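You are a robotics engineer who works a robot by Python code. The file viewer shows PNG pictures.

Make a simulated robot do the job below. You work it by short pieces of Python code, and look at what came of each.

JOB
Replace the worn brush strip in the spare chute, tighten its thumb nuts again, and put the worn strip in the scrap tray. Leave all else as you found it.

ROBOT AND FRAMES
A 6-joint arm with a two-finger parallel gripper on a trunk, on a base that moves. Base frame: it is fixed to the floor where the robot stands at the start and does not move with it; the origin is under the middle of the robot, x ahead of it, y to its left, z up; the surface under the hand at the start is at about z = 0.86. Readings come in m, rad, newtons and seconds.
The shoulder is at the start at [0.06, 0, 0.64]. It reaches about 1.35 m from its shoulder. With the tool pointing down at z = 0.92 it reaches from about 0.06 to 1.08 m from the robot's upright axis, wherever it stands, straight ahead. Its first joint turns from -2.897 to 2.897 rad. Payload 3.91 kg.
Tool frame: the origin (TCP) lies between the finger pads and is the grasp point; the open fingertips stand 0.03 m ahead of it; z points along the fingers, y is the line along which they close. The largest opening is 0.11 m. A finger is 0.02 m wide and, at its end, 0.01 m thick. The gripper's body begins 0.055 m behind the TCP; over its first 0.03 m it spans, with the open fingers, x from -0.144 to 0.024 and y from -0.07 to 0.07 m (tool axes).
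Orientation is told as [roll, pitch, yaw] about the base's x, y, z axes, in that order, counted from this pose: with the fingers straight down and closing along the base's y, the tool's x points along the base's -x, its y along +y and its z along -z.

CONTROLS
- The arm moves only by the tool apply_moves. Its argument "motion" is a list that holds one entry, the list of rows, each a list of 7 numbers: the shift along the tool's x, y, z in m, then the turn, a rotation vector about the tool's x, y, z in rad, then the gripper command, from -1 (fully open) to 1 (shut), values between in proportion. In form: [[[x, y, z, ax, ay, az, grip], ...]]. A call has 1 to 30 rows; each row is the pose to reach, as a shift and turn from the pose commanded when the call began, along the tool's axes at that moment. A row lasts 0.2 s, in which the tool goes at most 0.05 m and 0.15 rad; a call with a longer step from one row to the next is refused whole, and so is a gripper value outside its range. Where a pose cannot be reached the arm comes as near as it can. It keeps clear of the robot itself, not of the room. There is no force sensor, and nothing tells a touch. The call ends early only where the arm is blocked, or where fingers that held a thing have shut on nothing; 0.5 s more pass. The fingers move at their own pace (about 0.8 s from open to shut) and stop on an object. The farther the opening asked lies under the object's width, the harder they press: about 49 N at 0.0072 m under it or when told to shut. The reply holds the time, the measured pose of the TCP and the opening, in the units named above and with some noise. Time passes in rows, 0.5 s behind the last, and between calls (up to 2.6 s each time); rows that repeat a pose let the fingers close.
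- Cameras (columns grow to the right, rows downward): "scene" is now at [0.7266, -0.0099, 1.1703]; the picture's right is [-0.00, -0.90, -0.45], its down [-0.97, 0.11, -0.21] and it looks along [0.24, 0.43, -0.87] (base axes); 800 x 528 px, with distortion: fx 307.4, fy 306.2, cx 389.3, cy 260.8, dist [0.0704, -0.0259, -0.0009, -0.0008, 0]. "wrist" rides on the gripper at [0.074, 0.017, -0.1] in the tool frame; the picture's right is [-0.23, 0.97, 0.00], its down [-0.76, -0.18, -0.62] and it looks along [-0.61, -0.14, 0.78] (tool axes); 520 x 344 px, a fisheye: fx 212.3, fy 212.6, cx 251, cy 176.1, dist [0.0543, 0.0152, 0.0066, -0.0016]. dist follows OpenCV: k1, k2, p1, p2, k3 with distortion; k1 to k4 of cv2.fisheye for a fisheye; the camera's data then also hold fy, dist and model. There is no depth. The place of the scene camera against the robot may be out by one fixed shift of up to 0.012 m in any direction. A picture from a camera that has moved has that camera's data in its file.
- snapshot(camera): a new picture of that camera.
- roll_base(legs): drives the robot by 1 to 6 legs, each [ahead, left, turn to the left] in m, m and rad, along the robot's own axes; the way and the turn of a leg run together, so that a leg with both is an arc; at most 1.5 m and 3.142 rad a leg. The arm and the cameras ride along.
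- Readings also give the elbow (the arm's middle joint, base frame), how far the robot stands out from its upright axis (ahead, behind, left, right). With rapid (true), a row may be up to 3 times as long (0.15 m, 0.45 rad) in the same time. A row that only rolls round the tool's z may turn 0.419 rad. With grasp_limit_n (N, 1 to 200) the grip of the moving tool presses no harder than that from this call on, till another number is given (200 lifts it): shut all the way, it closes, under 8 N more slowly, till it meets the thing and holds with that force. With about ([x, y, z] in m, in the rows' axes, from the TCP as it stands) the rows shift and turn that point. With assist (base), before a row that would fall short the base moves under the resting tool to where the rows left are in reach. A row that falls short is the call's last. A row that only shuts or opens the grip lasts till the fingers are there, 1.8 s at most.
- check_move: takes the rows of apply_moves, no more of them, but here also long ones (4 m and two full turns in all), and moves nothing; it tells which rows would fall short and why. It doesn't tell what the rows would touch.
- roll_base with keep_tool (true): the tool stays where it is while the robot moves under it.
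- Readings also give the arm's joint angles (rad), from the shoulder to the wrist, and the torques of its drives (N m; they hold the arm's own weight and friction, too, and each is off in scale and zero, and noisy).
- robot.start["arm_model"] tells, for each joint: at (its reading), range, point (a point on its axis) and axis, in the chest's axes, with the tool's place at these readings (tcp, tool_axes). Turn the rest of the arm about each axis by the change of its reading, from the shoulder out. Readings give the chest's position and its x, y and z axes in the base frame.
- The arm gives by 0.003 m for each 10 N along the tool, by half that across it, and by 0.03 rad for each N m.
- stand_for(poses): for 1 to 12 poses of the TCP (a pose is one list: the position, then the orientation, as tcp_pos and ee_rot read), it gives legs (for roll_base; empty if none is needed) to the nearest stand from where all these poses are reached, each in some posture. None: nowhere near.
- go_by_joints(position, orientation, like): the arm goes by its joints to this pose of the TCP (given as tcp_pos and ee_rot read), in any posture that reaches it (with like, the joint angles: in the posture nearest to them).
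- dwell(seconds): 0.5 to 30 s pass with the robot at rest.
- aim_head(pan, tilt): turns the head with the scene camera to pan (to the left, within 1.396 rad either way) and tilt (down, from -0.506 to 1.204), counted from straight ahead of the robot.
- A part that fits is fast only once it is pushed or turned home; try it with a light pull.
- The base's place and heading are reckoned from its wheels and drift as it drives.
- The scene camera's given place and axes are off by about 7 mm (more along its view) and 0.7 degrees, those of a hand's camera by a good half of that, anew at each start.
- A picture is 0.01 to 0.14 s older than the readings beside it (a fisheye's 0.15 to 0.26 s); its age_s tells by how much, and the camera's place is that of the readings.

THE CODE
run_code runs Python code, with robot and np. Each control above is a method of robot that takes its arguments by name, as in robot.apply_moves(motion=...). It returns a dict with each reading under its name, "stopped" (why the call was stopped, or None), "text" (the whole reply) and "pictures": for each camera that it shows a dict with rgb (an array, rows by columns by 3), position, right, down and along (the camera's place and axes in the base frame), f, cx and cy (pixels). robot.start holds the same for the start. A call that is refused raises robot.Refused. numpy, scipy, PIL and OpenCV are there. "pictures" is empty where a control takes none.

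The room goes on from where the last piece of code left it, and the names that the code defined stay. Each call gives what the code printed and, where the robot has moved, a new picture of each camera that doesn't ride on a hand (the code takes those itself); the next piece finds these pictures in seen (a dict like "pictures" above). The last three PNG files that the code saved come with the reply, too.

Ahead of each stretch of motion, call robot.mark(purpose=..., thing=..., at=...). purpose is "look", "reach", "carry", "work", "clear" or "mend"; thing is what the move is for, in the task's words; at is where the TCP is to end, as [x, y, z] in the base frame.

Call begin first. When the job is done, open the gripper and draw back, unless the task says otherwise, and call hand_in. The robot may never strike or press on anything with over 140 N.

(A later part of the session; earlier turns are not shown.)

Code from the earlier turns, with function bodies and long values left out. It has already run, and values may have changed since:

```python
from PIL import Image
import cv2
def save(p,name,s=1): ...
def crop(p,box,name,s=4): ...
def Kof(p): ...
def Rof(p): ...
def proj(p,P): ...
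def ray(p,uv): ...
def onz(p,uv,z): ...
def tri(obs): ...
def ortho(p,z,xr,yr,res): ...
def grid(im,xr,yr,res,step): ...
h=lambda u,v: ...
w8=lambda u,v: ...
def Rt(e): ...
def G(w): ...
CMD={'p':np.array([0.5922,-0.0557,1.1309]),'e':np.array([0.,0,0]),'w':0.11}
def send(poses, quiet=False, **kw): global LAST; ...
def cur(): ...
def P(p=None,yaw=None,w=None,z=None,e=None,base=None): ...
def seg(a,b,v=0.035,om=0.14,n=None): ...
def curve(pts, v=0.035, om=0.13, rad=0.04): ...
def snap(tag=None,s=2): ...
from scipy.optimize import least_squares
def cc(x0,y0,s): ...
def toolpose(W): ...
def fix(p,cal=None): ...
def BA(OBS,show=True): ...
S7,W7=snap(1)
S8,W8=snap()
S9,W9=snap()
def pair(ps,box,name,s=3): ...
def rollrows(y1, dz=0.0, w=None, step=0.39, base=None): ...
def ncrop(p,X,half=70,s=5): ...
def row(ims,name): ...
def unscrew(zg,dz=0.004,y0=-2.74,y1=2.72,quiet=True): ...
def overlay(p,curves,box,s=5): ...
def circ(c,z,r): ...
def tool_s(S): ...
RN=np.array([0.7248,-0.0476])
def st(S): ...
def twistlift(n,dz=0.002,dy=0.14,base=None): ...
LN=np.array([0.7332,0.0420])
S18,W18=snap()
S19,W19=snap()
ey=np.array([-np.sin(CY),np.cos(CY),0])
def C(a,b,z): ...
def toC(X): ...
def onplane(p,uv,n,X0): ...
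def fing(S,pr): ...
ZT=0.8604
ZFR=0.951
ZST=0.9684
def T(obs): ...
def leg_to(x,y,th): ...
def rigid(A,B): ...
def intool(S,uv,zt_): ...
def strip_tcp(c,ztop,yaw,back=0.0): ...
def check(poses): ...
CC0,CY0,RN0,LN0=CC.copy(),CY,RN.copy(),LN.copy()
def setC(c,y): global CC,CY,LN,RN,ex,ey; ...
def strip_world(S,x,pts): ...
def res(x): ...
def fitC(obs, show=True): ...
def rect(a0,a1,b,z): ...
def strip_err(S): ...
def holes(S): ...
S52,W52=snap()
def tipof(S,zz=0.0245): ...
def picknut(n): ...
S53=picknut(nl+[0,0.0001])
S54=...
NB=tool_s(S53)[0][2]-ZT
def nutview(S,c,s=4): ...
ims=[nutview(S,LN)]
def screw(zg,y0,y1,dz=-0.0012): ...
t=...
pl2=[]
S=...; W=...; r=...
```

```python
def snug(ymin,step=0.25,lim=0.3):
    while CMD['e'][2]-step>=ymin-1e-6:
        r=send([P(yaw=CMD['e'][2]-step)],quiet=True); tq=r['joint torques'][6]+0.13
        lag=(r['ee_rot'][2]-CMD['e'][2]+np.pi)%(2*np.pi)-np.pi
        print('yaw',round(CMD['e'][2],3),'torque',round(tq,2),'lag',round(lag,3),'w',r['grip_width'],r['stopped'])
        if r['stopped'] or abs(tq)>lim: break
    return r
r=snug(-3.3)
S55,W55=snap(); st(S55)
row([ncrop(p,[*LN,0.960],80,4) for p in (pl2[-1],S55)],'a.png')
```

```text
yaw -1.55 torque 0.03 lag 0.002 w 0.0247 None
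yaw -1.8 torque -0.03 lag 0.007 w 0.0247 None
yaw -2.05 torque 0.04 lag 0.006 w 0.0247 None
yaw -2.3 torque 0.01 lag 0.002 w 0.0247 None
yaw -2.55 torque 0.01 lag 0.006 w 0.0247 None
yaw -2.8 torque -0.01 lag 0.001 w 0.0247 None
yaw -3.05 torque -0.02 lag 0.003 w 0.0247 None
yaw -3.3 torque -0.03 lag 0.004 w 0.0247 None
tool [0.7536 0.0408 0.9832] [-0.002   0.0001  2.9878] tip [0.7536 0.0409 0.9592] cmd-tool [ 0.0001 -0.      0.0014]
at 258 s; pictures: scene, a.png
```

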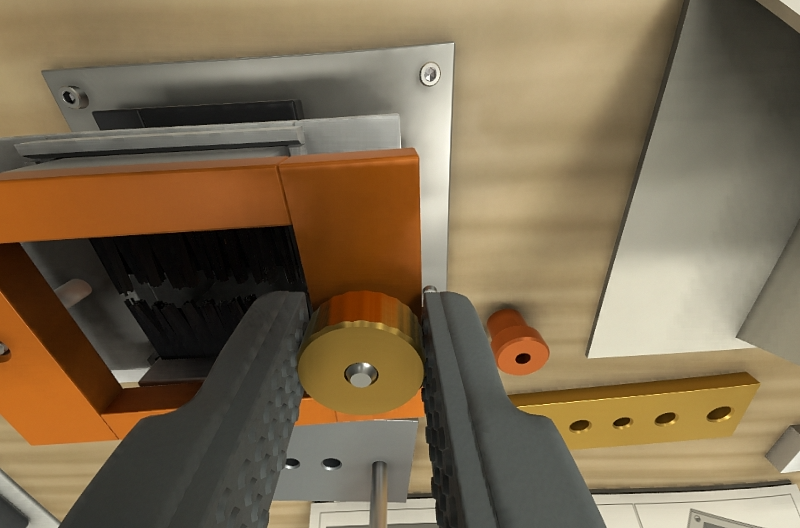

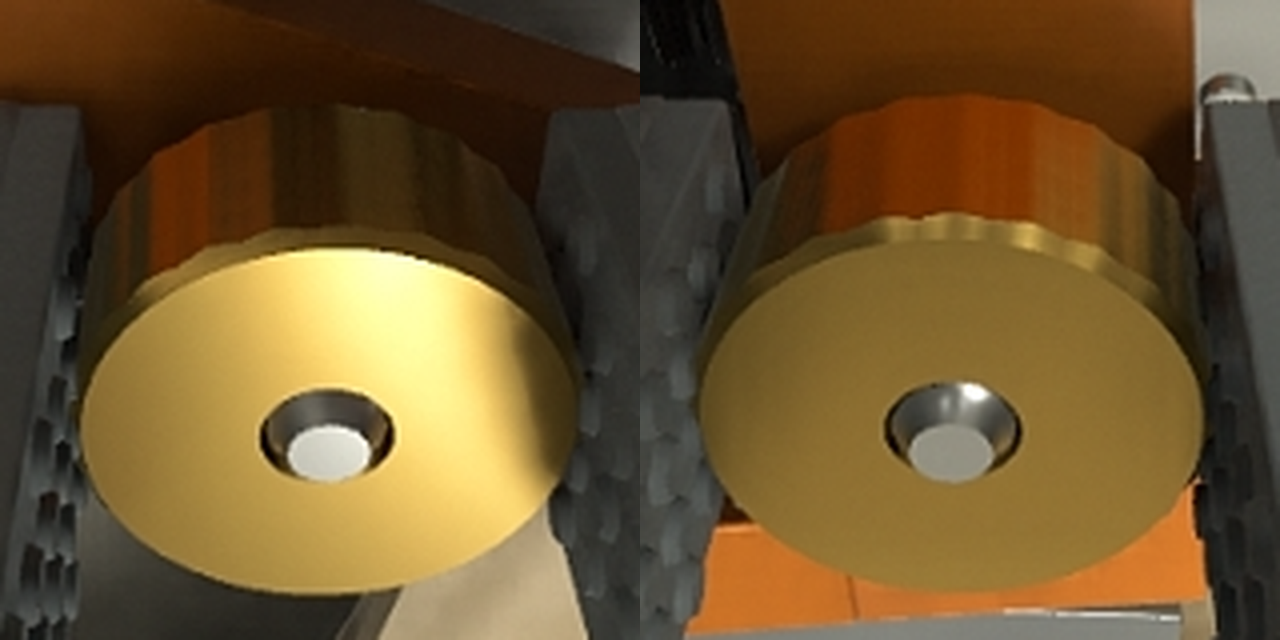

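```python
o=P(w=0.036); rows=[o]+rollrows(-0.5,base=o); rows.append(P(w=0,base=rows[-1]))
r=send(rows); S56,W56=snap(); st(S56)
r=snug(-2.0)
S57,W57=snap(); st(S57)
row([ncrop(p,[*LN,0.960],80,4) for p in (S56,S57)],'a.png')
```

```text
t 260.8 stop None tcp [0.754, 0.0409, 0.9836] rot [0.001, -0.001, -0.498] w 0.0248 err [ 0.0003  0.0001 -0.001 ] 
   q [-0.017, 0.188, 0.0, 1.504, 0.0, 1.443, 0.031] tau [0.14, -38.13, -0.86, -19.7, -0.17, -0.25, -0.09]
tool [0.7539 0.0411 0.9841] [ 0.0001  0.0007 -0.4992] tip [0.7539 0.0411 0.9601] cmd-tool [-0.0002 -0.0003  0.0005]
yaw -0.75 torque 0.04 lag 0.007 w 0.0247 None
yaw -1.0 torque 0.03 lag 0.005 w 0.0247 None
yaw -1.25 torque -0.03 lag 0.004 w 0.0247 None
yaw -1.5 torque 0.04 lag 0.009 w 0.0247 None
yaw -1.75 torque -0.04 lag 0.005 w 0.0247 None
yaw -2.0 torque -0.08 lag 0.002 w 0.0247 None
tool [0.7545 0.0412 0.9838] [-0.0002  0.0017 -1.9978] tip [0.7545 0.0412 0.9598] cmd-tool [-0.0008 -0.0003  0.0008]
at 265 s; pictures: scene, a.png
```

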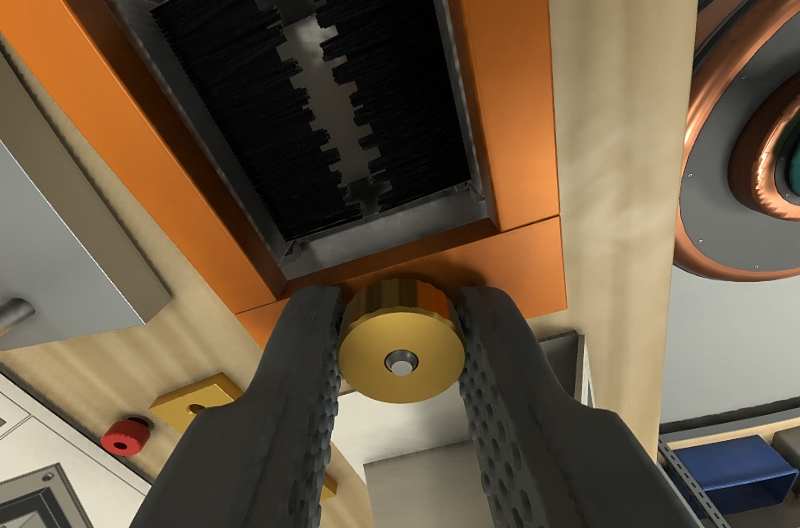

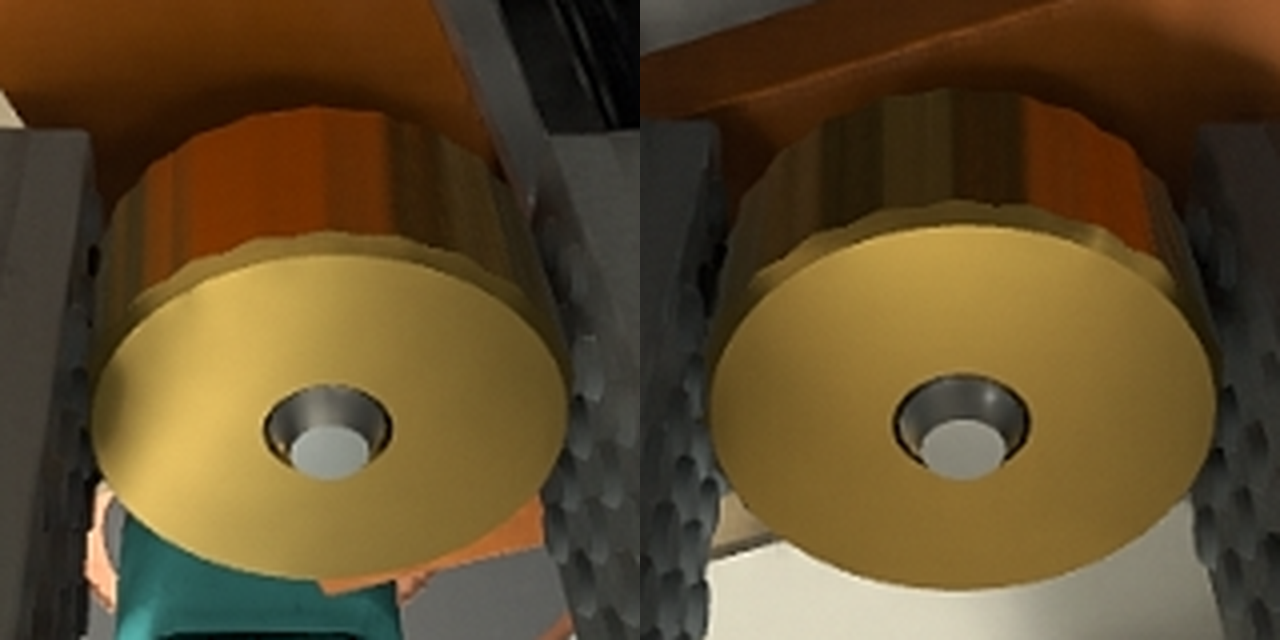

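```python
from scipy.ndimage import map_coordinates, gaussian_filter
from scipy.optimize import minimize
def nutheight(S,c,z0=0.967):
    f=fix(S); im=S['rgb'].astype(float); t=np.linspace(0,2*np.pi,72,endpoint=False); U=np.stack([np.cos(t),np.sin(t),0*t],1)
    def edges(cen,r,w,score,sel=None):
        rs=r+np.linspace(-w,w,61); Pp=cen+U[:,None,:]*rs[None,:,None]; uv=proj(f,Pp.reshape(-1,3))
        v=np.stack([map_coordinates(im[:,:,k],[uv[:,1],uv[:,0]],order=3) for k in range(3)],1).reshape(72,61,3)
        sc=score(v); j=sc.argmax(1); return uv.reshape(72,61,2)[np.arange(72),j]
    def fit(uv,z):
        Q=onz(f,uv,z)[:,:2]
        s=least_squares(lambda x:np.linalg.norm(Q-x[:2],axis=1)-x[2],[*Q.mean(0),0.003],loss='cauchy',f_scale=0.00006,x_scale=0.001); return s.x
    grad=lambda v:np.linalg.norm(np.gradient(v,axis=1),axis=2)
    a=np.array([*c,0.002])
    for w in (0.0007,0.0004): a=fit(edges(np.array([a[0],a[1],ZST]),0.002,w,grad),ZST)
    b=np.array([*a[:2],0.0033])
    gold=lambda v:np.gradient(v[:,:,0]+v[:,:,1]-1.5*v[:,:,2],axis=1)
    for w in (0.0007,0.0004): b=fit(edges(np.array([b[0],b[1],z0]),0.0033,w,gold),z0)
    d=np.array([b[0],b[1],z0])-f['position']; k=d[:2]/d[2]
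    dz=((a[:2]-b[:2])@k)/(k@k)
    return round(1000*(ZST-z0-dz),2),np.round([a[2],b[2]],5),np.round(a[:2],4)
print('start R',nutheight(S7,RN0),nutheight(S8,RN0),'after 2.75 rad',nutheight(S9,RN0,0.9675))
print('start L',nutheight(S18,LN0),'after 5.46',nutheight(S19,LN0,0.9678))
for n,S_,z in (('19.8',pl2[1],0.9678),('23.4',pl2[2],0.9672),('25.4',S55,0.967),('25.4',S56,0.967),('26.9',S57,0.967)): print(n,nutheight(S_,LN,z))
def top(S,c,z=0.9665):
    return Image.fromarray(ortho(fix(S),z,(c[0]-0.016,c[0]+0.016),(c[1]-0.016,c[1]+0.016),0.00007))
row([top(p,LN) for p in (pl2[2],S55,S56,S57)],'a.png')
```

```text
start R (np.float64(1.2), array([0.002 , 0.0034]), array([ 0.7246, -0.0477])) (np.float64(1.19), array([0.002 , 0.0034]), array([ 0.7245, -0.0476])) after 2.75 rad (np.float64(0.8), array([0.002 , 0.0034]), array([ 0.7243, -0.0474]))
start L (np.float64(1.22), array([0.002 , 0.0034]), array([0.7332, 0.042 ])) after 5.46 (np.float64(0.36), array([0.002 , 0.0034]), array([0.7332, 0.042 ]))
19.8 (np.float64(0.42), array([0.002 , 0.0034]), array([0.754 , 0.0409]))
23.4 (np.float64(0.98), array([0.002 , 0.0034]), array([0.7539, 0.0411]))
25.4 (np.float64(1.3), array([0.002 , 0.0034]), array([0.754 , 0.0408]))
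25.4 (np.float64(1.31), array([0.002 , 0.0034]), array([0.7538, 0.041 ]))
26.9 (np.float64(1.55), array([0.002 , 0.0033]), array([0.754, 0.041]))
at 265 s; pictures: a.png
```

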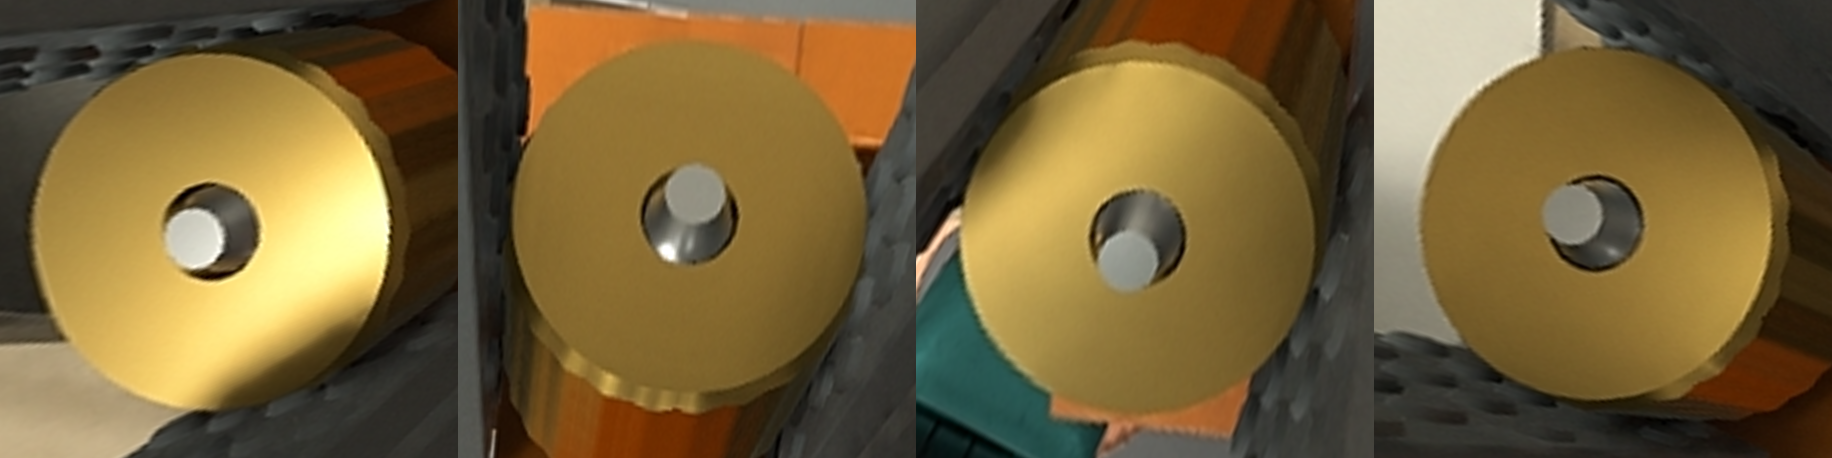

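```python
def snug(ymin,c,step=0.25,lim=0.25):
    global S,W
    while CMD['e'][2]-step>=ymin-1e-6:
        r=send([P(yaw=CMD['e'][2]-step)],quiet=True); tq=r['joint torques'][6]+0.13
        lag=(r['ee_rot'][2]-CMD['e'][2]+np.pi)%(2*np.pi)-np.pi
        S,W=snap(); nh=nutheight(S,c,0.9667)[0]
        print('yaw',round(CMD['e'][2],3),'torque',round(tq,2),'lag',round(lag,3),'w',r['grip_width'],'stud out',nh,r['stopped'])
        if r['stopped'] or abs(tq)>lim: break
    return r
r=snug(-3.3,LN,0.32)
```

```text
yaw -2.32 torque 0.01 lag 0.008 w 0.0247 stud out 1.57 None
yaw -2.64 torque 0.0 lag 0.004 w 0.0247 stud out 1.6 None
yaw -2.96 torque -0.02 lag 0.007 w 0.0247 stud out 1.65 None
yaw -3.28 torque -0.05 lag 0.004 w 0.0247 stud out 1.72 None
at 268 s; pictures: scene
```

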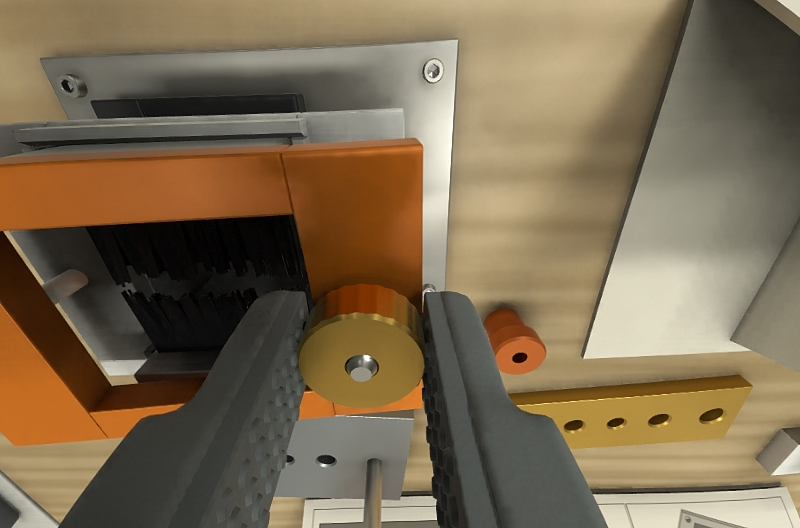

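```python
S58=S
robot.mark(purpose="mend", thing="left thumb nut", at=[*LN,0.985])
r=send(rollrows(0.05,dz=0.0004)); S59,W59=snap(); st(S59); print(nutheight(S59,LN))
fr=lambda: [rect(-0.037,0.038,0.0317,ZFR)+0.0005*ey,rect(-0.037,0.038,0.0575,ZFR)+0.0005*ey]
def dens(c,n=8): return np.concatenate([np.linspace(c[i],c[i+1],n) for i in range(len(c)-1)])
def ov2(p,curves,box,s):
    im=np.array(Image.fromarray(p['rgb']).crop(box).resize(((box[2]-box[0])*s,(box[3]-box[1])*s),Image.LANCZOS))
    for c in curves:
        uv=(proj(fix(p),dens(c,14))-box[:2]+.5)*s-.5
        for u,v in uv:
            if u>-100: cv2.circle(im,(int(u*16),int(v*16)),20,(0,255,0),-1,cv2.LINE_AA,4)
    return Image.fromarray(im)
row([ov2(S55,fr(),(0,100,450,460),2),ov2(S58,fr(),(0,100,450,460),2)],'a.png'); ov2(S59,fr(),(320,130,800,450),3).save('b.png')
```

```text
t 270.5 stop None tcp [0.7539, 0.0411, 0.9816] rot [0.0, 0.0, 0.051] w 0.0247 err [ 0.0002  0.0003 -0.0034] 
   q [-0.017, 0.19, 0.0, 1.504, 0.0, 1.445, -0.52] tau [0.17, -39.61, -0.8, -21.15, -0.1, -0.03, -0.16]
tool [0.7539 0.0409 0.9841] [-0.      0.0018  0.0518] tip [0.7538 0.0409 0.9601] cmd-tool [-0.0001 -0.0001  0.0009]
(np.float64(1.24), array([0.002 , 0.0034]), array([0.7537, 0.041 ]))
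at 271 s; pictures: scene, a.png, b.png
```

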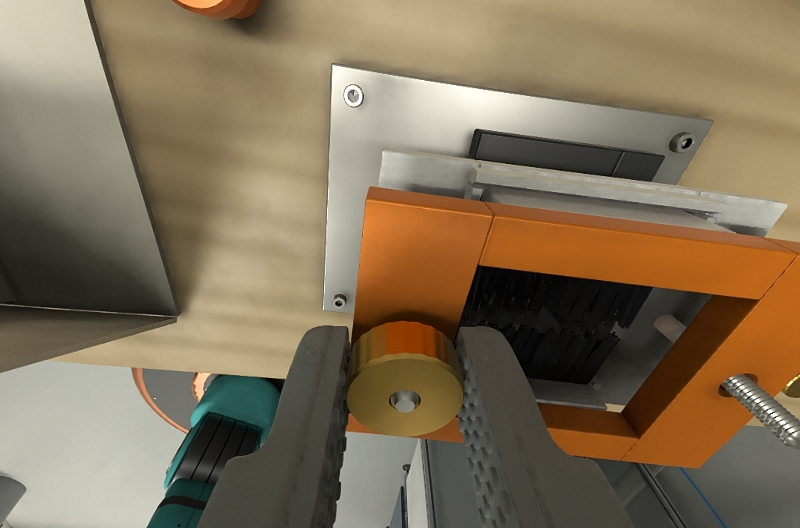

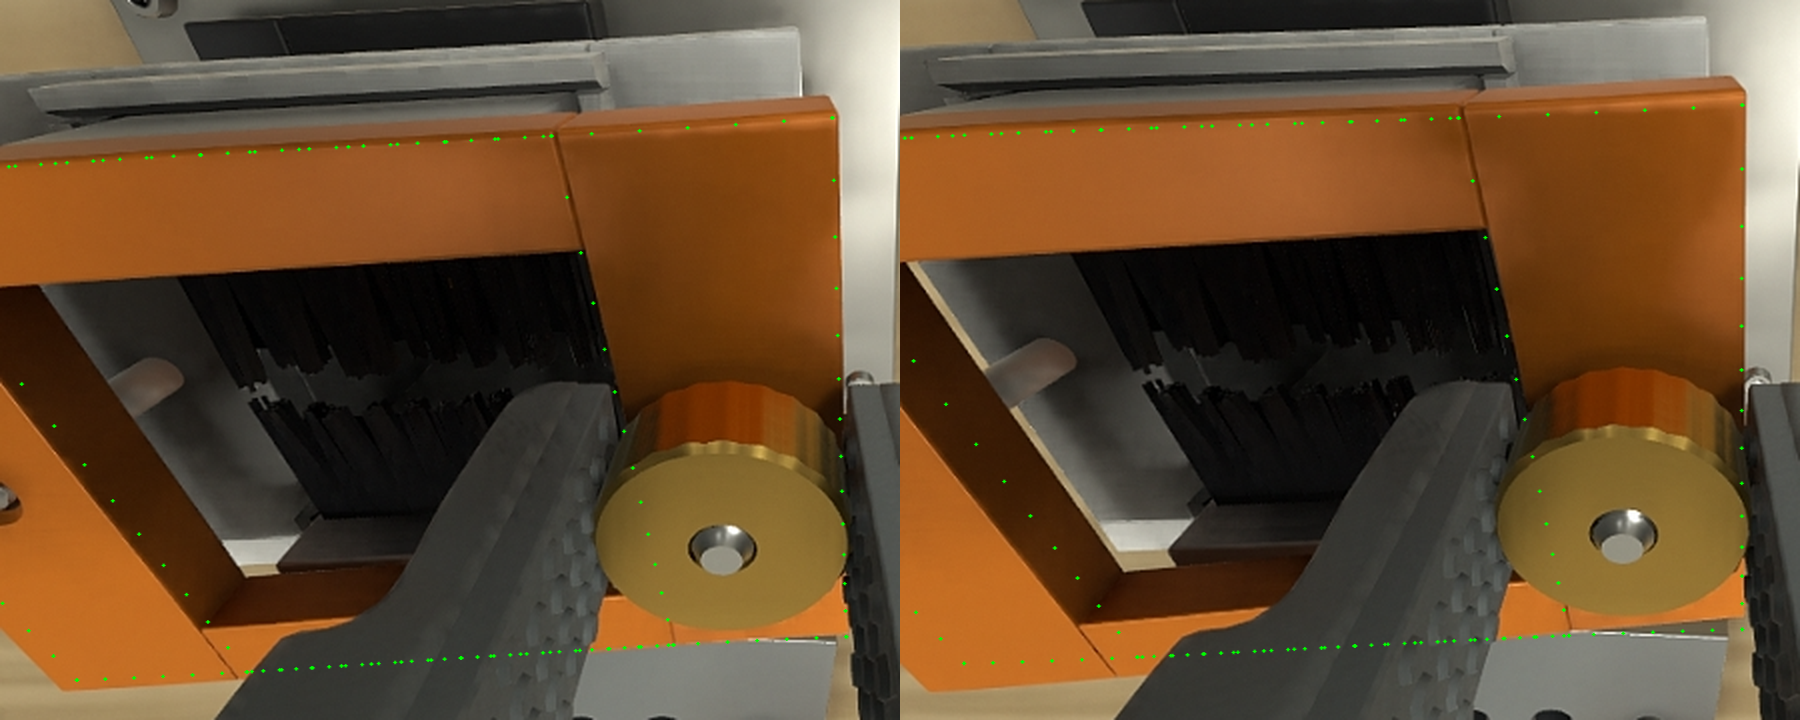

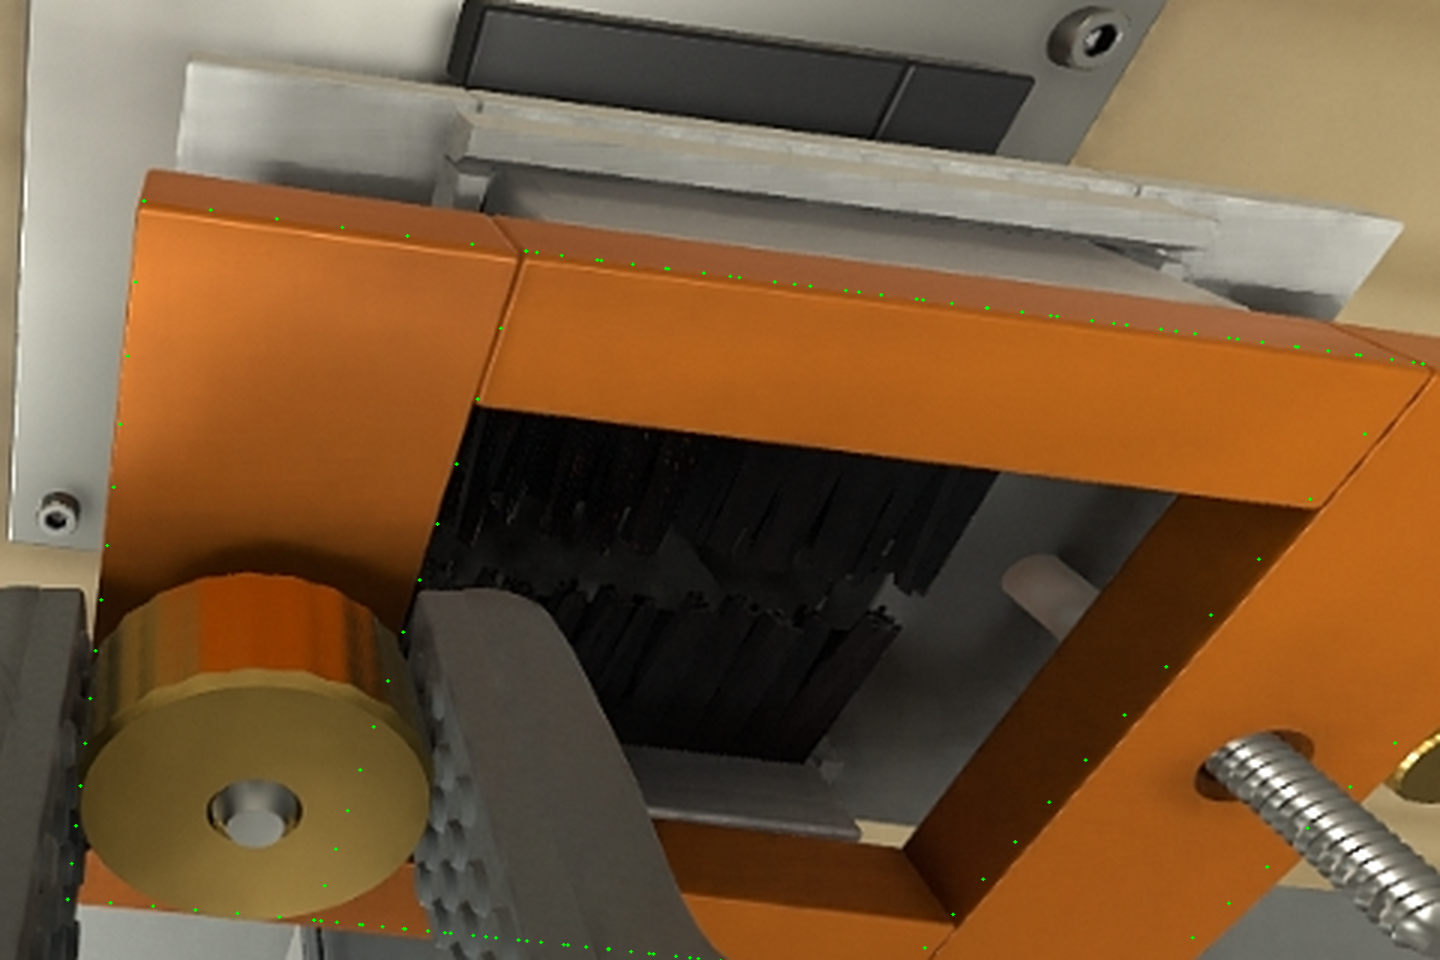

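```python
g=P(yaw=0.42); r=send([g,P(w=0.04,base=g)])
nr=onz(fix(S52),(591.3,327.3),ZT+0.0163)[:2]; print(nr, onz(fix(S52),(397.7,310.3),ZT+0.0163)[:2])
robot.mark(purpose="reach", thing="right thumb nut", at=[*nr,0.894])
r=send(curve([P(z=1.025),P([0.69,-0.15,1.02],yaw=0.15),P([*nr,0.97],yaw=0.05),P([*nr,0.92],yaw=0.05)],v=0.04,rad=0.02))
S60,W60=snap(); st(S60)
overlay(S60,[circ(nr,ZT+0.0163,0.0122),circ(nr,ZT+0.0163,0.0034)],(340,260,480,390),6).save('a.png')
```

```text
t 271.3 stop None tcp [0.7538, 0.0396, 0.9854] rot [-0.001, 0.002, 0.423] w 0.0395 err [ 0.0001 -0.0012  0.0004] 
   q [-0.017, 0.19, 0.0, 1.503, -0.002, 1.447, -0.892] tau [0.06, -38.05, -1.09, -20.35, 0.16, 0.03, -0.12]
[ 0.6658 -0.2178] [ 0.6685 -0.1591]
t 274.7 stop None tcp [0.6671, -0.2182, 0.9198] rot [0.001, 0.0, 0.05] w 0.0395 err [ 0.0013 -0.0004 -0.0002] 
   q [0.33, 0.349, 0.0, 1.401, 0.002, 1.389, -0.866] tau [-1.22, -48.36, -0.79, -19.63, 0.14, 0.01, -0.12]
tool [ 0.6672 -0.2184  0.9209] [0.002  0.0005 0.0508] tip [ 0.6672 -0.2184  0.8969] cmd-tool [-0.0014  0.0006 -0.0009]
at 275 s; pictures: scene, a.png
```

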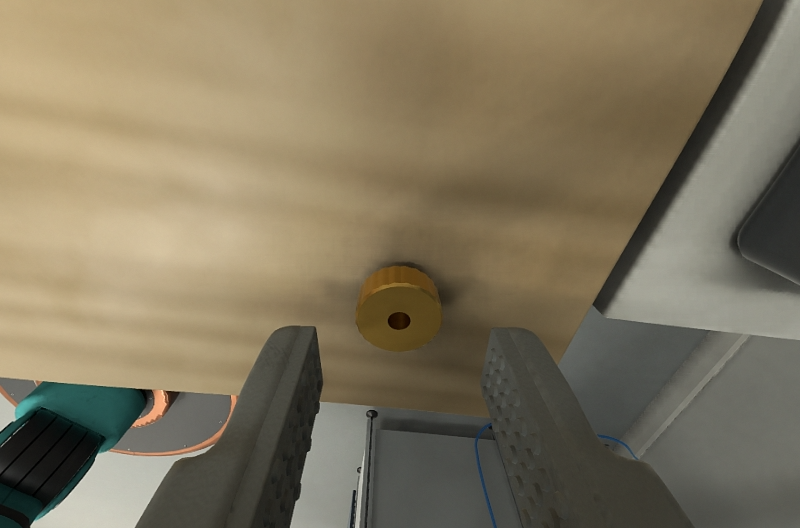

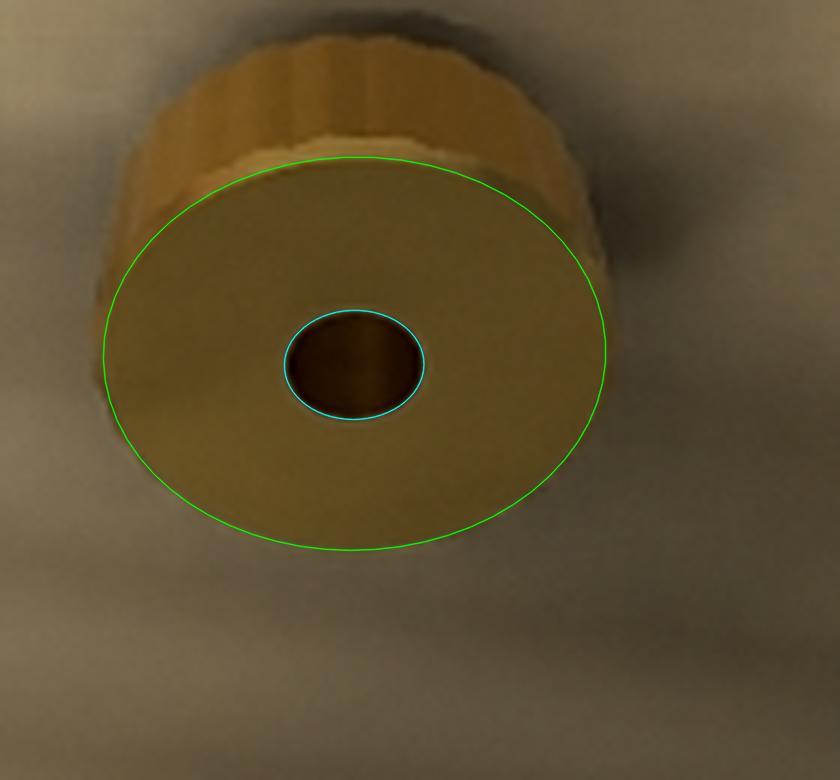

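```python
n=nr+[0.0001,0]
r=send(curve([P(n-[0.0012,-0.0003],z=0.8932)],v=0.02)); S,W=snap(); st(S)
d=n-tipof(S)[:2]; print('off',d)
if abs(d[0])>0.0006:
    g=cur(); g[:2]+=0.6*d; send([g]); S,W=snap(); print('off',n-tipof(S)[:2])
r=send([P(w=0)]); S61,W61=snap(); st(S61); NB=tool_s(S61)[0][2]-ZT; print(NB)
if r['grip_width']>0.022:
    robot.mark(purpose="carry", thing="right thumb nut", at=[*RN,0.988])
    rows=curve([P(z=1.025,yaw=0.35),P([0.71,-0.12,1.03],yaw=1.3),P([*RN,1.022],yaw=2.05),P([*RN,1.006],yaw=2.2)],om=0.145,rad=0.015)
    c=check(rows); print(c)
    if 'every row' in c:
        r=send(rows); S62,W62=snap(); st(S62); print(RN)
        nutview(S62,RN,6).save('a.png')
```

```text
t 275.7 stop None tcp [0.6661, -0.2184, 0.893] rot [0.001, 0.0, 0.05] w 0.0395 err [ 0.0014 -0.0009 -0.0002] 
   q [0.33, 0.351, 0.0, 1.445, 0.002, 1.342, -0.867] tau [-0.93, -47.82, -0.81, -19.34, 0.05, -0.11, -0.13]
tool [ 0.666  -0.2176  0.8941] [0.0018 0.0004 0.0508] tip [ 0.666  -0.2176  0.8701] cmd-tool [-0.0013  0.0001 -0.0009]
off [-0.     -0.0002]
t 276.3 stop None tcp [0.6663, -0.2183, 0.8925] rot [-0.003, -0.001, 0.05] w 0.025 err [ 0.0016 -0.0008 -0.0007] 
   q [0.33, 0.351, 0.0, 1.449, -0.003, 1.335, -0.864] tau [0.36, -46.49, -0.85, -19.19, -0.08, 0.08, -0.18]
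tool [ 0.6662 -0.2175  0.8935] [-0.0042  0.0009  0.0511] tip [ 0.6662 -0.2177  0.8695] cmd-tool [-0.0015  0.0001 -0.0003]
0.033092622711787145
every row is in reach
t 281.0 stop None tcp [0.7466, -0.0494, 1.0058] rot [0.005, 0.0, 2.202] w 0.025 err [-0.0001 -0.0005 -0.0002] 
   q [0.093, 0.258, 0.0, 1.374, -0.002, 1.508, -2.78] tau [-0.4, -43.23, -1.14, -19.85, 0.11, 0.06, -0.16]
tool [ 0.747  -0.0487  1.0058] [ 0.0027 -0.0012  2.2016] tip [ 0.7469 -0.0487  0.9818] cmd-tool [-0.0003 -0.0002  0.0002]
[ 0.7467 -0.0489]
at 281 s; pictures: scene, a.png
```

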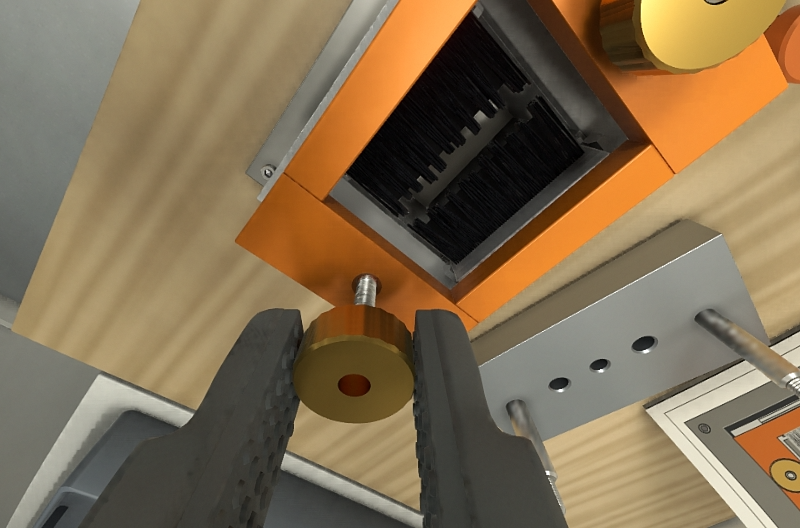

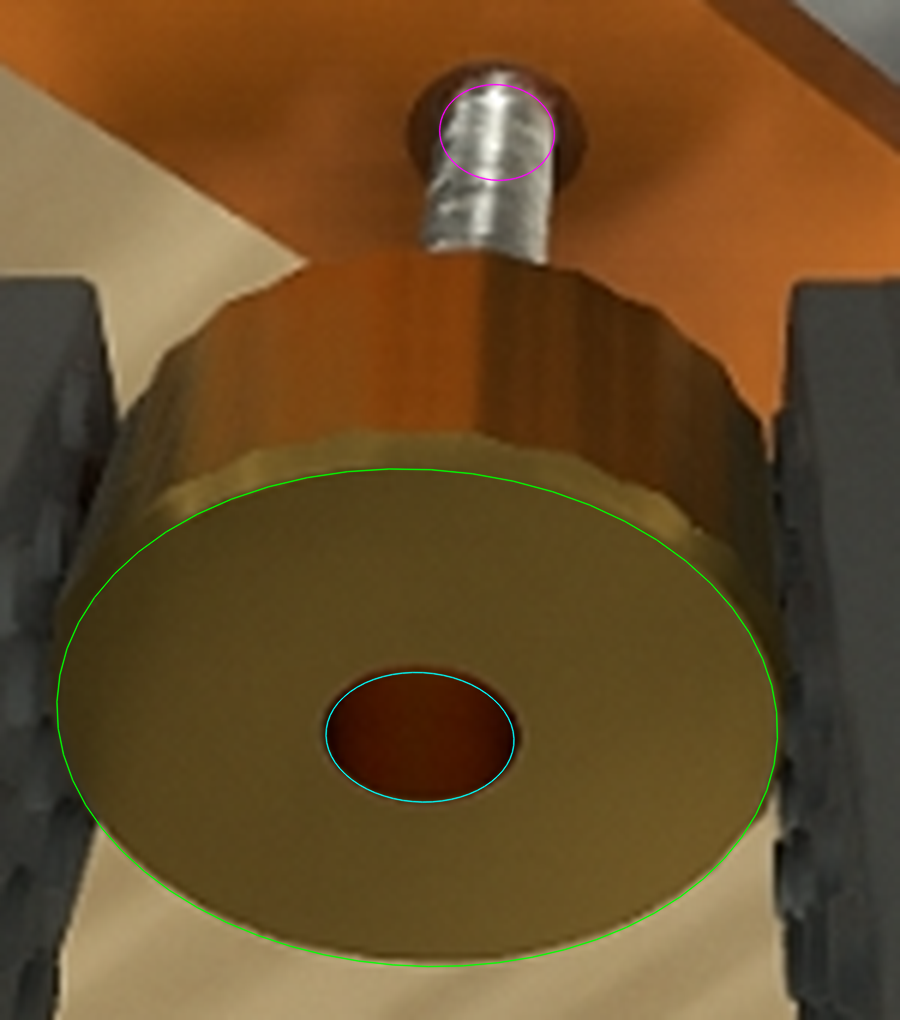

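```python
robot.mark(purpose="work", thing="right thumb nut", at=[*RN,0.9845])
r=send(twistlift(7,-0.0012,-0.14)); S,W=snap(); t,e=st(S); pr=[]
if t[2]-CMD['p'][2]<0.002:
    rows=twistlift(10,-0.0011,-0.14); rows+=rollrows(-3.38,dz=-0.0006,base=rows[-1])
    r=send(rows); S,W=snap(); t,e=st(S); pr.append(S); print('above tight',t[2]-NB-ZFR)
    if t[2]-NB-ZFR<0.0045 and not r['stopped']:
        for zg in (0.9876,0.9868,0.986):
            r=screw(zg,2.2,-3.38,dz=-0.001); S,W=snap(); pr.append(S)
            if r['stopped'] or abs(r['joint torques'][6]+0.13)>0.2: break
        print(nutheight(S,RN,0.9678))
row([ncrop(p,[*RN,0.964],70,3) for p in pr or [S]],'a.png')
```

```text
t 282.9 stop None tcp [0.7469, -0.0503, 0.9968] rot [0.005, 0.0, 1.227] w 0.025 err [ 0.0002 -0.0014 -0.0008] 
   q [0.094, 0.257, 0.0, 1.389, 0.0, 1.494, -1.805] tau [0.41, -42.72, -0.94, -20.13, -0.08, 0.05, -0.14]
tool [ 0.7466 -0.0489  0.9978] [ 0.0028 -0.      1.2252] tip [ 0.7466 -0.0488  0.9738] cmd-tool [ 0.     -0.0001 -0.0002]
t 287.3 stop None tcp [0.748, -0.0478, 0.9875] rot [-0.001, 0.001, 2.902] w 0.025 err [0.0013 0.0011 0.0015] 
   q [0.094, 0.257, 0.0, 1.408, 0.002, 1.471, 2.8] tau [-0.83, -38.84, -1.05, -16.42, 0.02, 0.58, -0.22]
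tool [ 0.7471 -0.0489  0.988 ] [-0.001   0.0017  2.9045] tip [ 0.7471 -0.0489  0.964 ] cmd-tool [-0.0004  0.     -0.002 ]
above tight 0.003942925295071786
t 295.8 stop None tcp [0.7466, -0.0498, 0.9852] rot [-0.001, 0.0, 2.905] w 0.0245 err [-0.0001 -0.0009 -0.0014] 
   q [0.094, 0.257, 0.0, 1.412, 0.0, 1.47, 2.8] tau [-1.84, -42.81, -0.72, -18.62, 0.16, 0.44, -0.16]
t 304.2 stop None tcp [0.7465, -0.0498, 0.9846] rot [-0.002, 0.003, 2.905] w 0.0244 err [-0.0002 -0.0009 -0.0012] 
   q [0.096, 0.255, 0.0, 1.414, 0.002, 1.466, 2.796] tau [0.71, -43.25, -0.81, -21.06, -0.63, 0.17, -0.1]
t 312.5 stop None tcp [0.748, -0.0491, 0.9846] rot [-0.002, 0.002, 2.901] w 0.0246 err [ 0.0013 -0.0002 -0.0004] 
   q [0.094, 0.257, 0.0, 1.414, 0.002, 1.466, 2.803] tau [0.78, -43.73, -1.01, -17.88, -0.23, 1.62, -0.17]
(np.float64(0.43), array([0.002 , 0.0033]), array([ 0.7469, -0.049 ]))
at 313 s; pictures: scene, a.png
```

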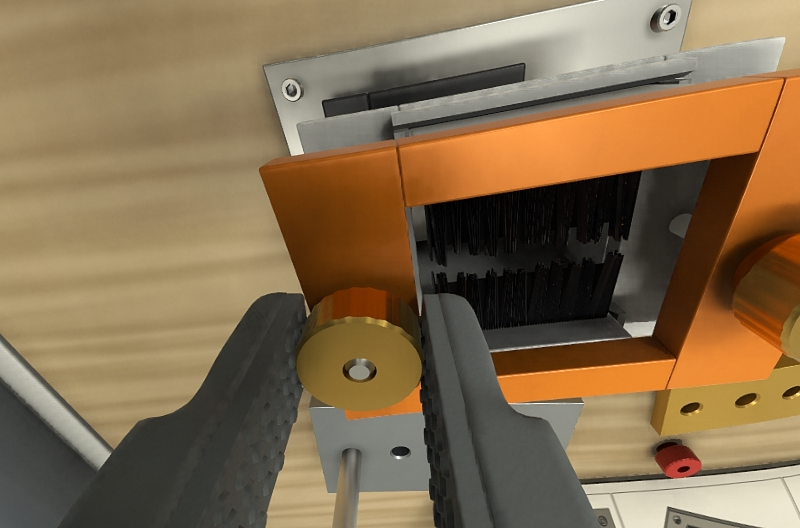

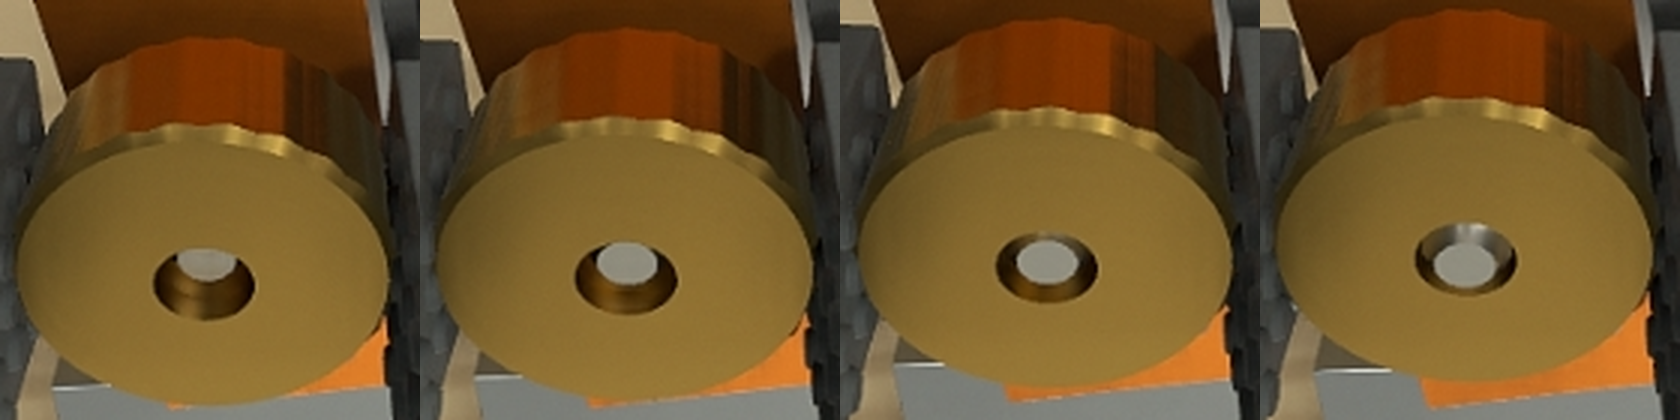

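```python
r=screw(0.9852,2.22,-2.35,dz=-0.0007); S,W=snap(); print(nutheight(S,RN))
if not r['stopped'] and abs(r['joint torques'][6]+0.13)<0.25: r=snug(-3.4,RN,0.26)
```

```text
t 320.2 stop None tcp [0.7479, -0.049, 0.9825] rot [0.0, 0.002, -2.348] w 0.025 err [ 0.0012 -0.0001 -0.002 ] 
   q [0.094, 0.257, 0.0, 1.415, 0.002, 1.464, 1.768] tau [0.16, -43.87, -1.0, -20.98, -0.53, -0.08, -0.09]
(np.float64(1.17), array([0.002 , 0.0034]), array([ 0.747 , -0.0488]))
yaw -2.61 torque 0.0 lag 0.006 w 0.025 stud out 1.19 None
yaw -2.87 torque 0.04 lag 0.007 w 0.0242 stud out 1.2 None
yaw -3.13 torque 0.16 lag 0.011 w 0.024 stud out 1.2 None
yaw -3.39 torque 0.31 lag 0.012 w 0.024 stud out 1.24 None
at 323 s; pictures: scene
```

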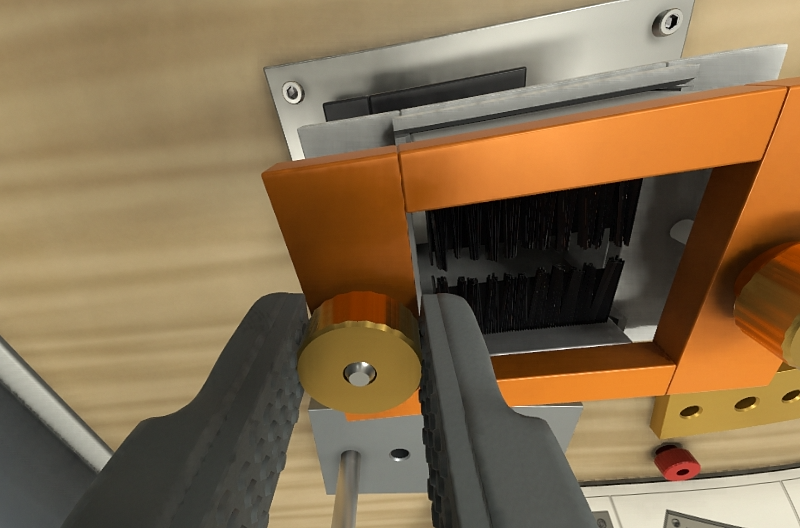

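```python
S63=S
robot.mark(purpose="reach", thing="left thumb nut", at=[*LN,0.9845])
o=P(w=0.038); send([o],quiet=True); S64,W64=snap(); print('right, let go',nutheight(S64,RN))
r=send(curve([P(z=1.016,yaw=-3.0),P(LN,z=1.016,yaw=-2.1),P(LN,z=0.9845,yaw=-1.6)],om=0.145,rad=0.008))
S65,W65=snap(); t,e=st(S65); print('left',nutheight(S65,LN))
if np.abs(t[:2]-LN).max()<0.0025:
    robot.mark(purpose="work", thing="left thumb nut", at=[*LN,0.9845])
    r=send([P(w=0)]); r=snug(-3.0,LN,0.28,lim=0.28)
```

```text
right, let go (np.float64(1.26), array([0.002 , 0.0034]), array([ 0.7471, -0.049 ]))
t 327.3 stop None tcp [0.755, 0.0409, 0.9842] rot [0.001, -0.002, -1.598] w 0.038 err [ 0.0013  0.0001 -0.0003] 
   q [-0.017, 0.188, 0.0, 1.506, -0.003, 1.442, 1.133] tau [-0.51, -37.97, -0.95, -19.68, -0.15, -0.06, -0.16]
tool [0.754  0.0409 0.984 ] [ 0.0006 -0.0029 -1.5991] tip [0.754  0.0408 0.96  ] cmd-tool [-0.0002 -0.0001  0.0005]
left (np.float64(1.21), array([0.002 , 0.0034]), array([0.754, 0.041]))
t 327.8 stop None tcp [0.7554, 0.0408, 0.9842] rot [-0.001, -0.002, -1.598] w 0.0244 err [ 0.0017 -0.     -0.0003] 
   q [-0.019, 0.188, 0.0, 1.506, -0.003, 1.442, 1.133] tau [-1.51, -38.54, -1.11, -18.97, 0.03, 0.81, -0.11]
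yaw -1.88 torque 0.08 lag 0.01 w 0.0243 stud out 1.22 None
yaw -2.16 torque 0.22 lag 0.012 w 0.0243 stud out 1.27 None
yaw -2.44 torque 0.38 lag 0.018 w 0.0243 stud out 1.22 None
at 330 s; pictures: scene
```

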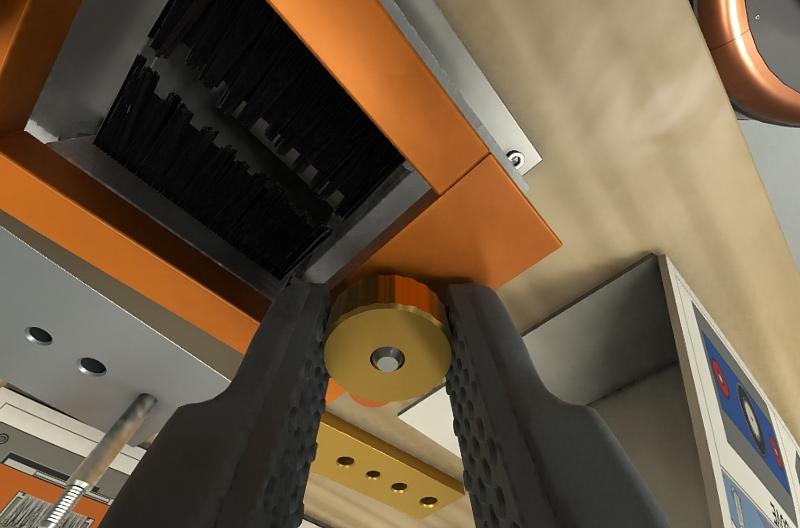

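```python
r=snug(-2.75,LN,0.26,lim=0.45)
robot.mark(purpose="reach", thing="right thumb nut", at=[*RN,0.9845])
send([P(w=0.038)],quiet=True); S66,W66=snap(); print('left, let go',nutheight(S66,LN))
r=send(curve([P(z=1.016,yaw=-2.45),P(RN,z=1.016,yaw=-1.9),P(RN,z=0.9845,yaw=-1.65)],om=0.145,rad=0.008))
S67,W67=snap(); t,e=st(S67); print('right',nutheight(S67,RN))
if np.abs(t[:2]-RN).max()<0.0025:
    robot.mark(purpose="work", thing="right thumb nut", at=[*RN,0.9845])
    r=send([P(w=0)]); r=snug(-2.7,RN,0.2,lim=0.45)
```

```text
yaw -2.7 torque 0.43 lag 0.021 w 0.0246 stud out 1.24 None
left, let go (np.float64(1.24), array([0.002 , 0.0033]), array([0.7539, 0.0407]))
t 333.6 stop None tcp [0.7462, -0.0491, 0.9834] rot [0.0, 0.0, -1.644] w 0.0382 err [-0.0005 -0.0002 -0.0011] 
   q [0.094, 0.257, 0.0, 1.415, -0.002, 1.464, 1.066] tau [-0.2, -42.95, -0.98, -19.5, 0.02, 0.01, -0.17]
tool [ 0.7466 -0.0495  0.984 ] [-0.001  -0.0017 -1.6459] tip [ 0.7465 -0.0496  0.96  ] cmd-tool [0.0001 0.0006 0.0005]
right (np.float64(1.3), array([0.002 , 0.0034]), array([ 0.7468, -0.0489]))
t 334.1 stop None tcp [0.7474, -0.0496, 0.9838] rot [-0.002, 0.0, -1.644] w 0.0248 err [ 0.0007 -0.0007 -0.0007] 
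   q [0.094, 0.258, 0.0, 1.414, -0.002, 1.468, 1.068] tau [-1.53, -43.73, -0.81, -20.34, -0.03, -0.24, -0.15]
yaw -1.85 torque 0.36 lag 0.018 w 0.024 stud out 1.26 None
yaw -2.05 torque 0.46 lag 0.019 w 0.0242 stud out 1.26 None
at 336 s; pictures: scene
```

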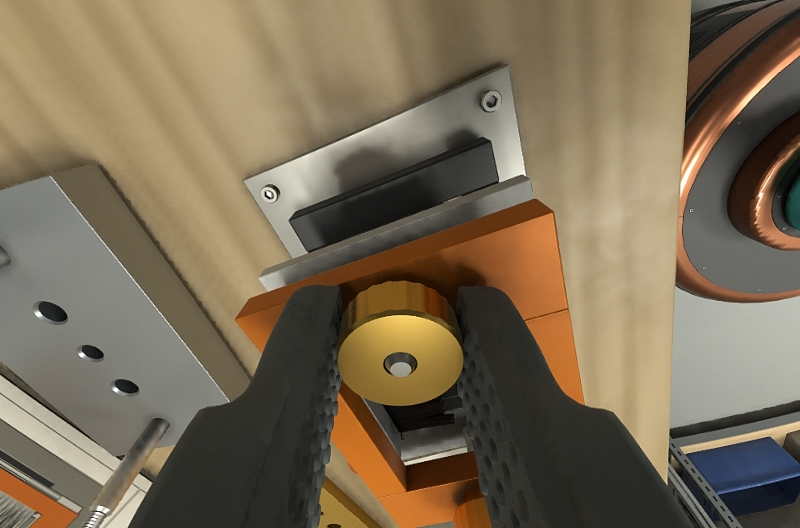

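```python
robot.mark(purpose="clear", thing="spare chute", at=[0.71,-0.02,1.16])
send([P(w=0.045)],quiet=True); S68,W68=snap(); print('right, let go',nutheight(S68,RN))
r=send(curve([P(z=1.04,w=0.06),P([0.71,-0.02,1.16],yaw=-1.9,w=0.11)],v=0.035,rad=0.02))
S69,W69=snap(1); st(S69)
ov2(S69,[rect(-0.0375,0.0375,0.0575,ZFR)],(250,40,520,300),4).save('a.png')
```

```text
right, let go (np.float64(1.26), array([0.002 , 0.0033]), array([ 0.7469, -0.0488]))
t 338.1 stop None tcp [0.709, -0.0178, 1.1577] rot [-0.001, -0.001, -1.895] w 0.11 err [-0.001   0.0022 -0.0023] 
   q [0.086, 0.211, 0.0, 1.154, 0.0, 1.772, 1.325] tau [-0.78, -37.9, -1.05, -18.67, -0.05, 0.07, -0.1]
tool [ 0.71   -0.0183  1.1588] [ 0.0002 -0.0001 -1.8959] tip [ 0.71   -0.0183  1.1348] cmd-tool [ 0.     -0.0017  0.0012]
at 338 s; pictures: scene, s.png, w.png, a.png
```

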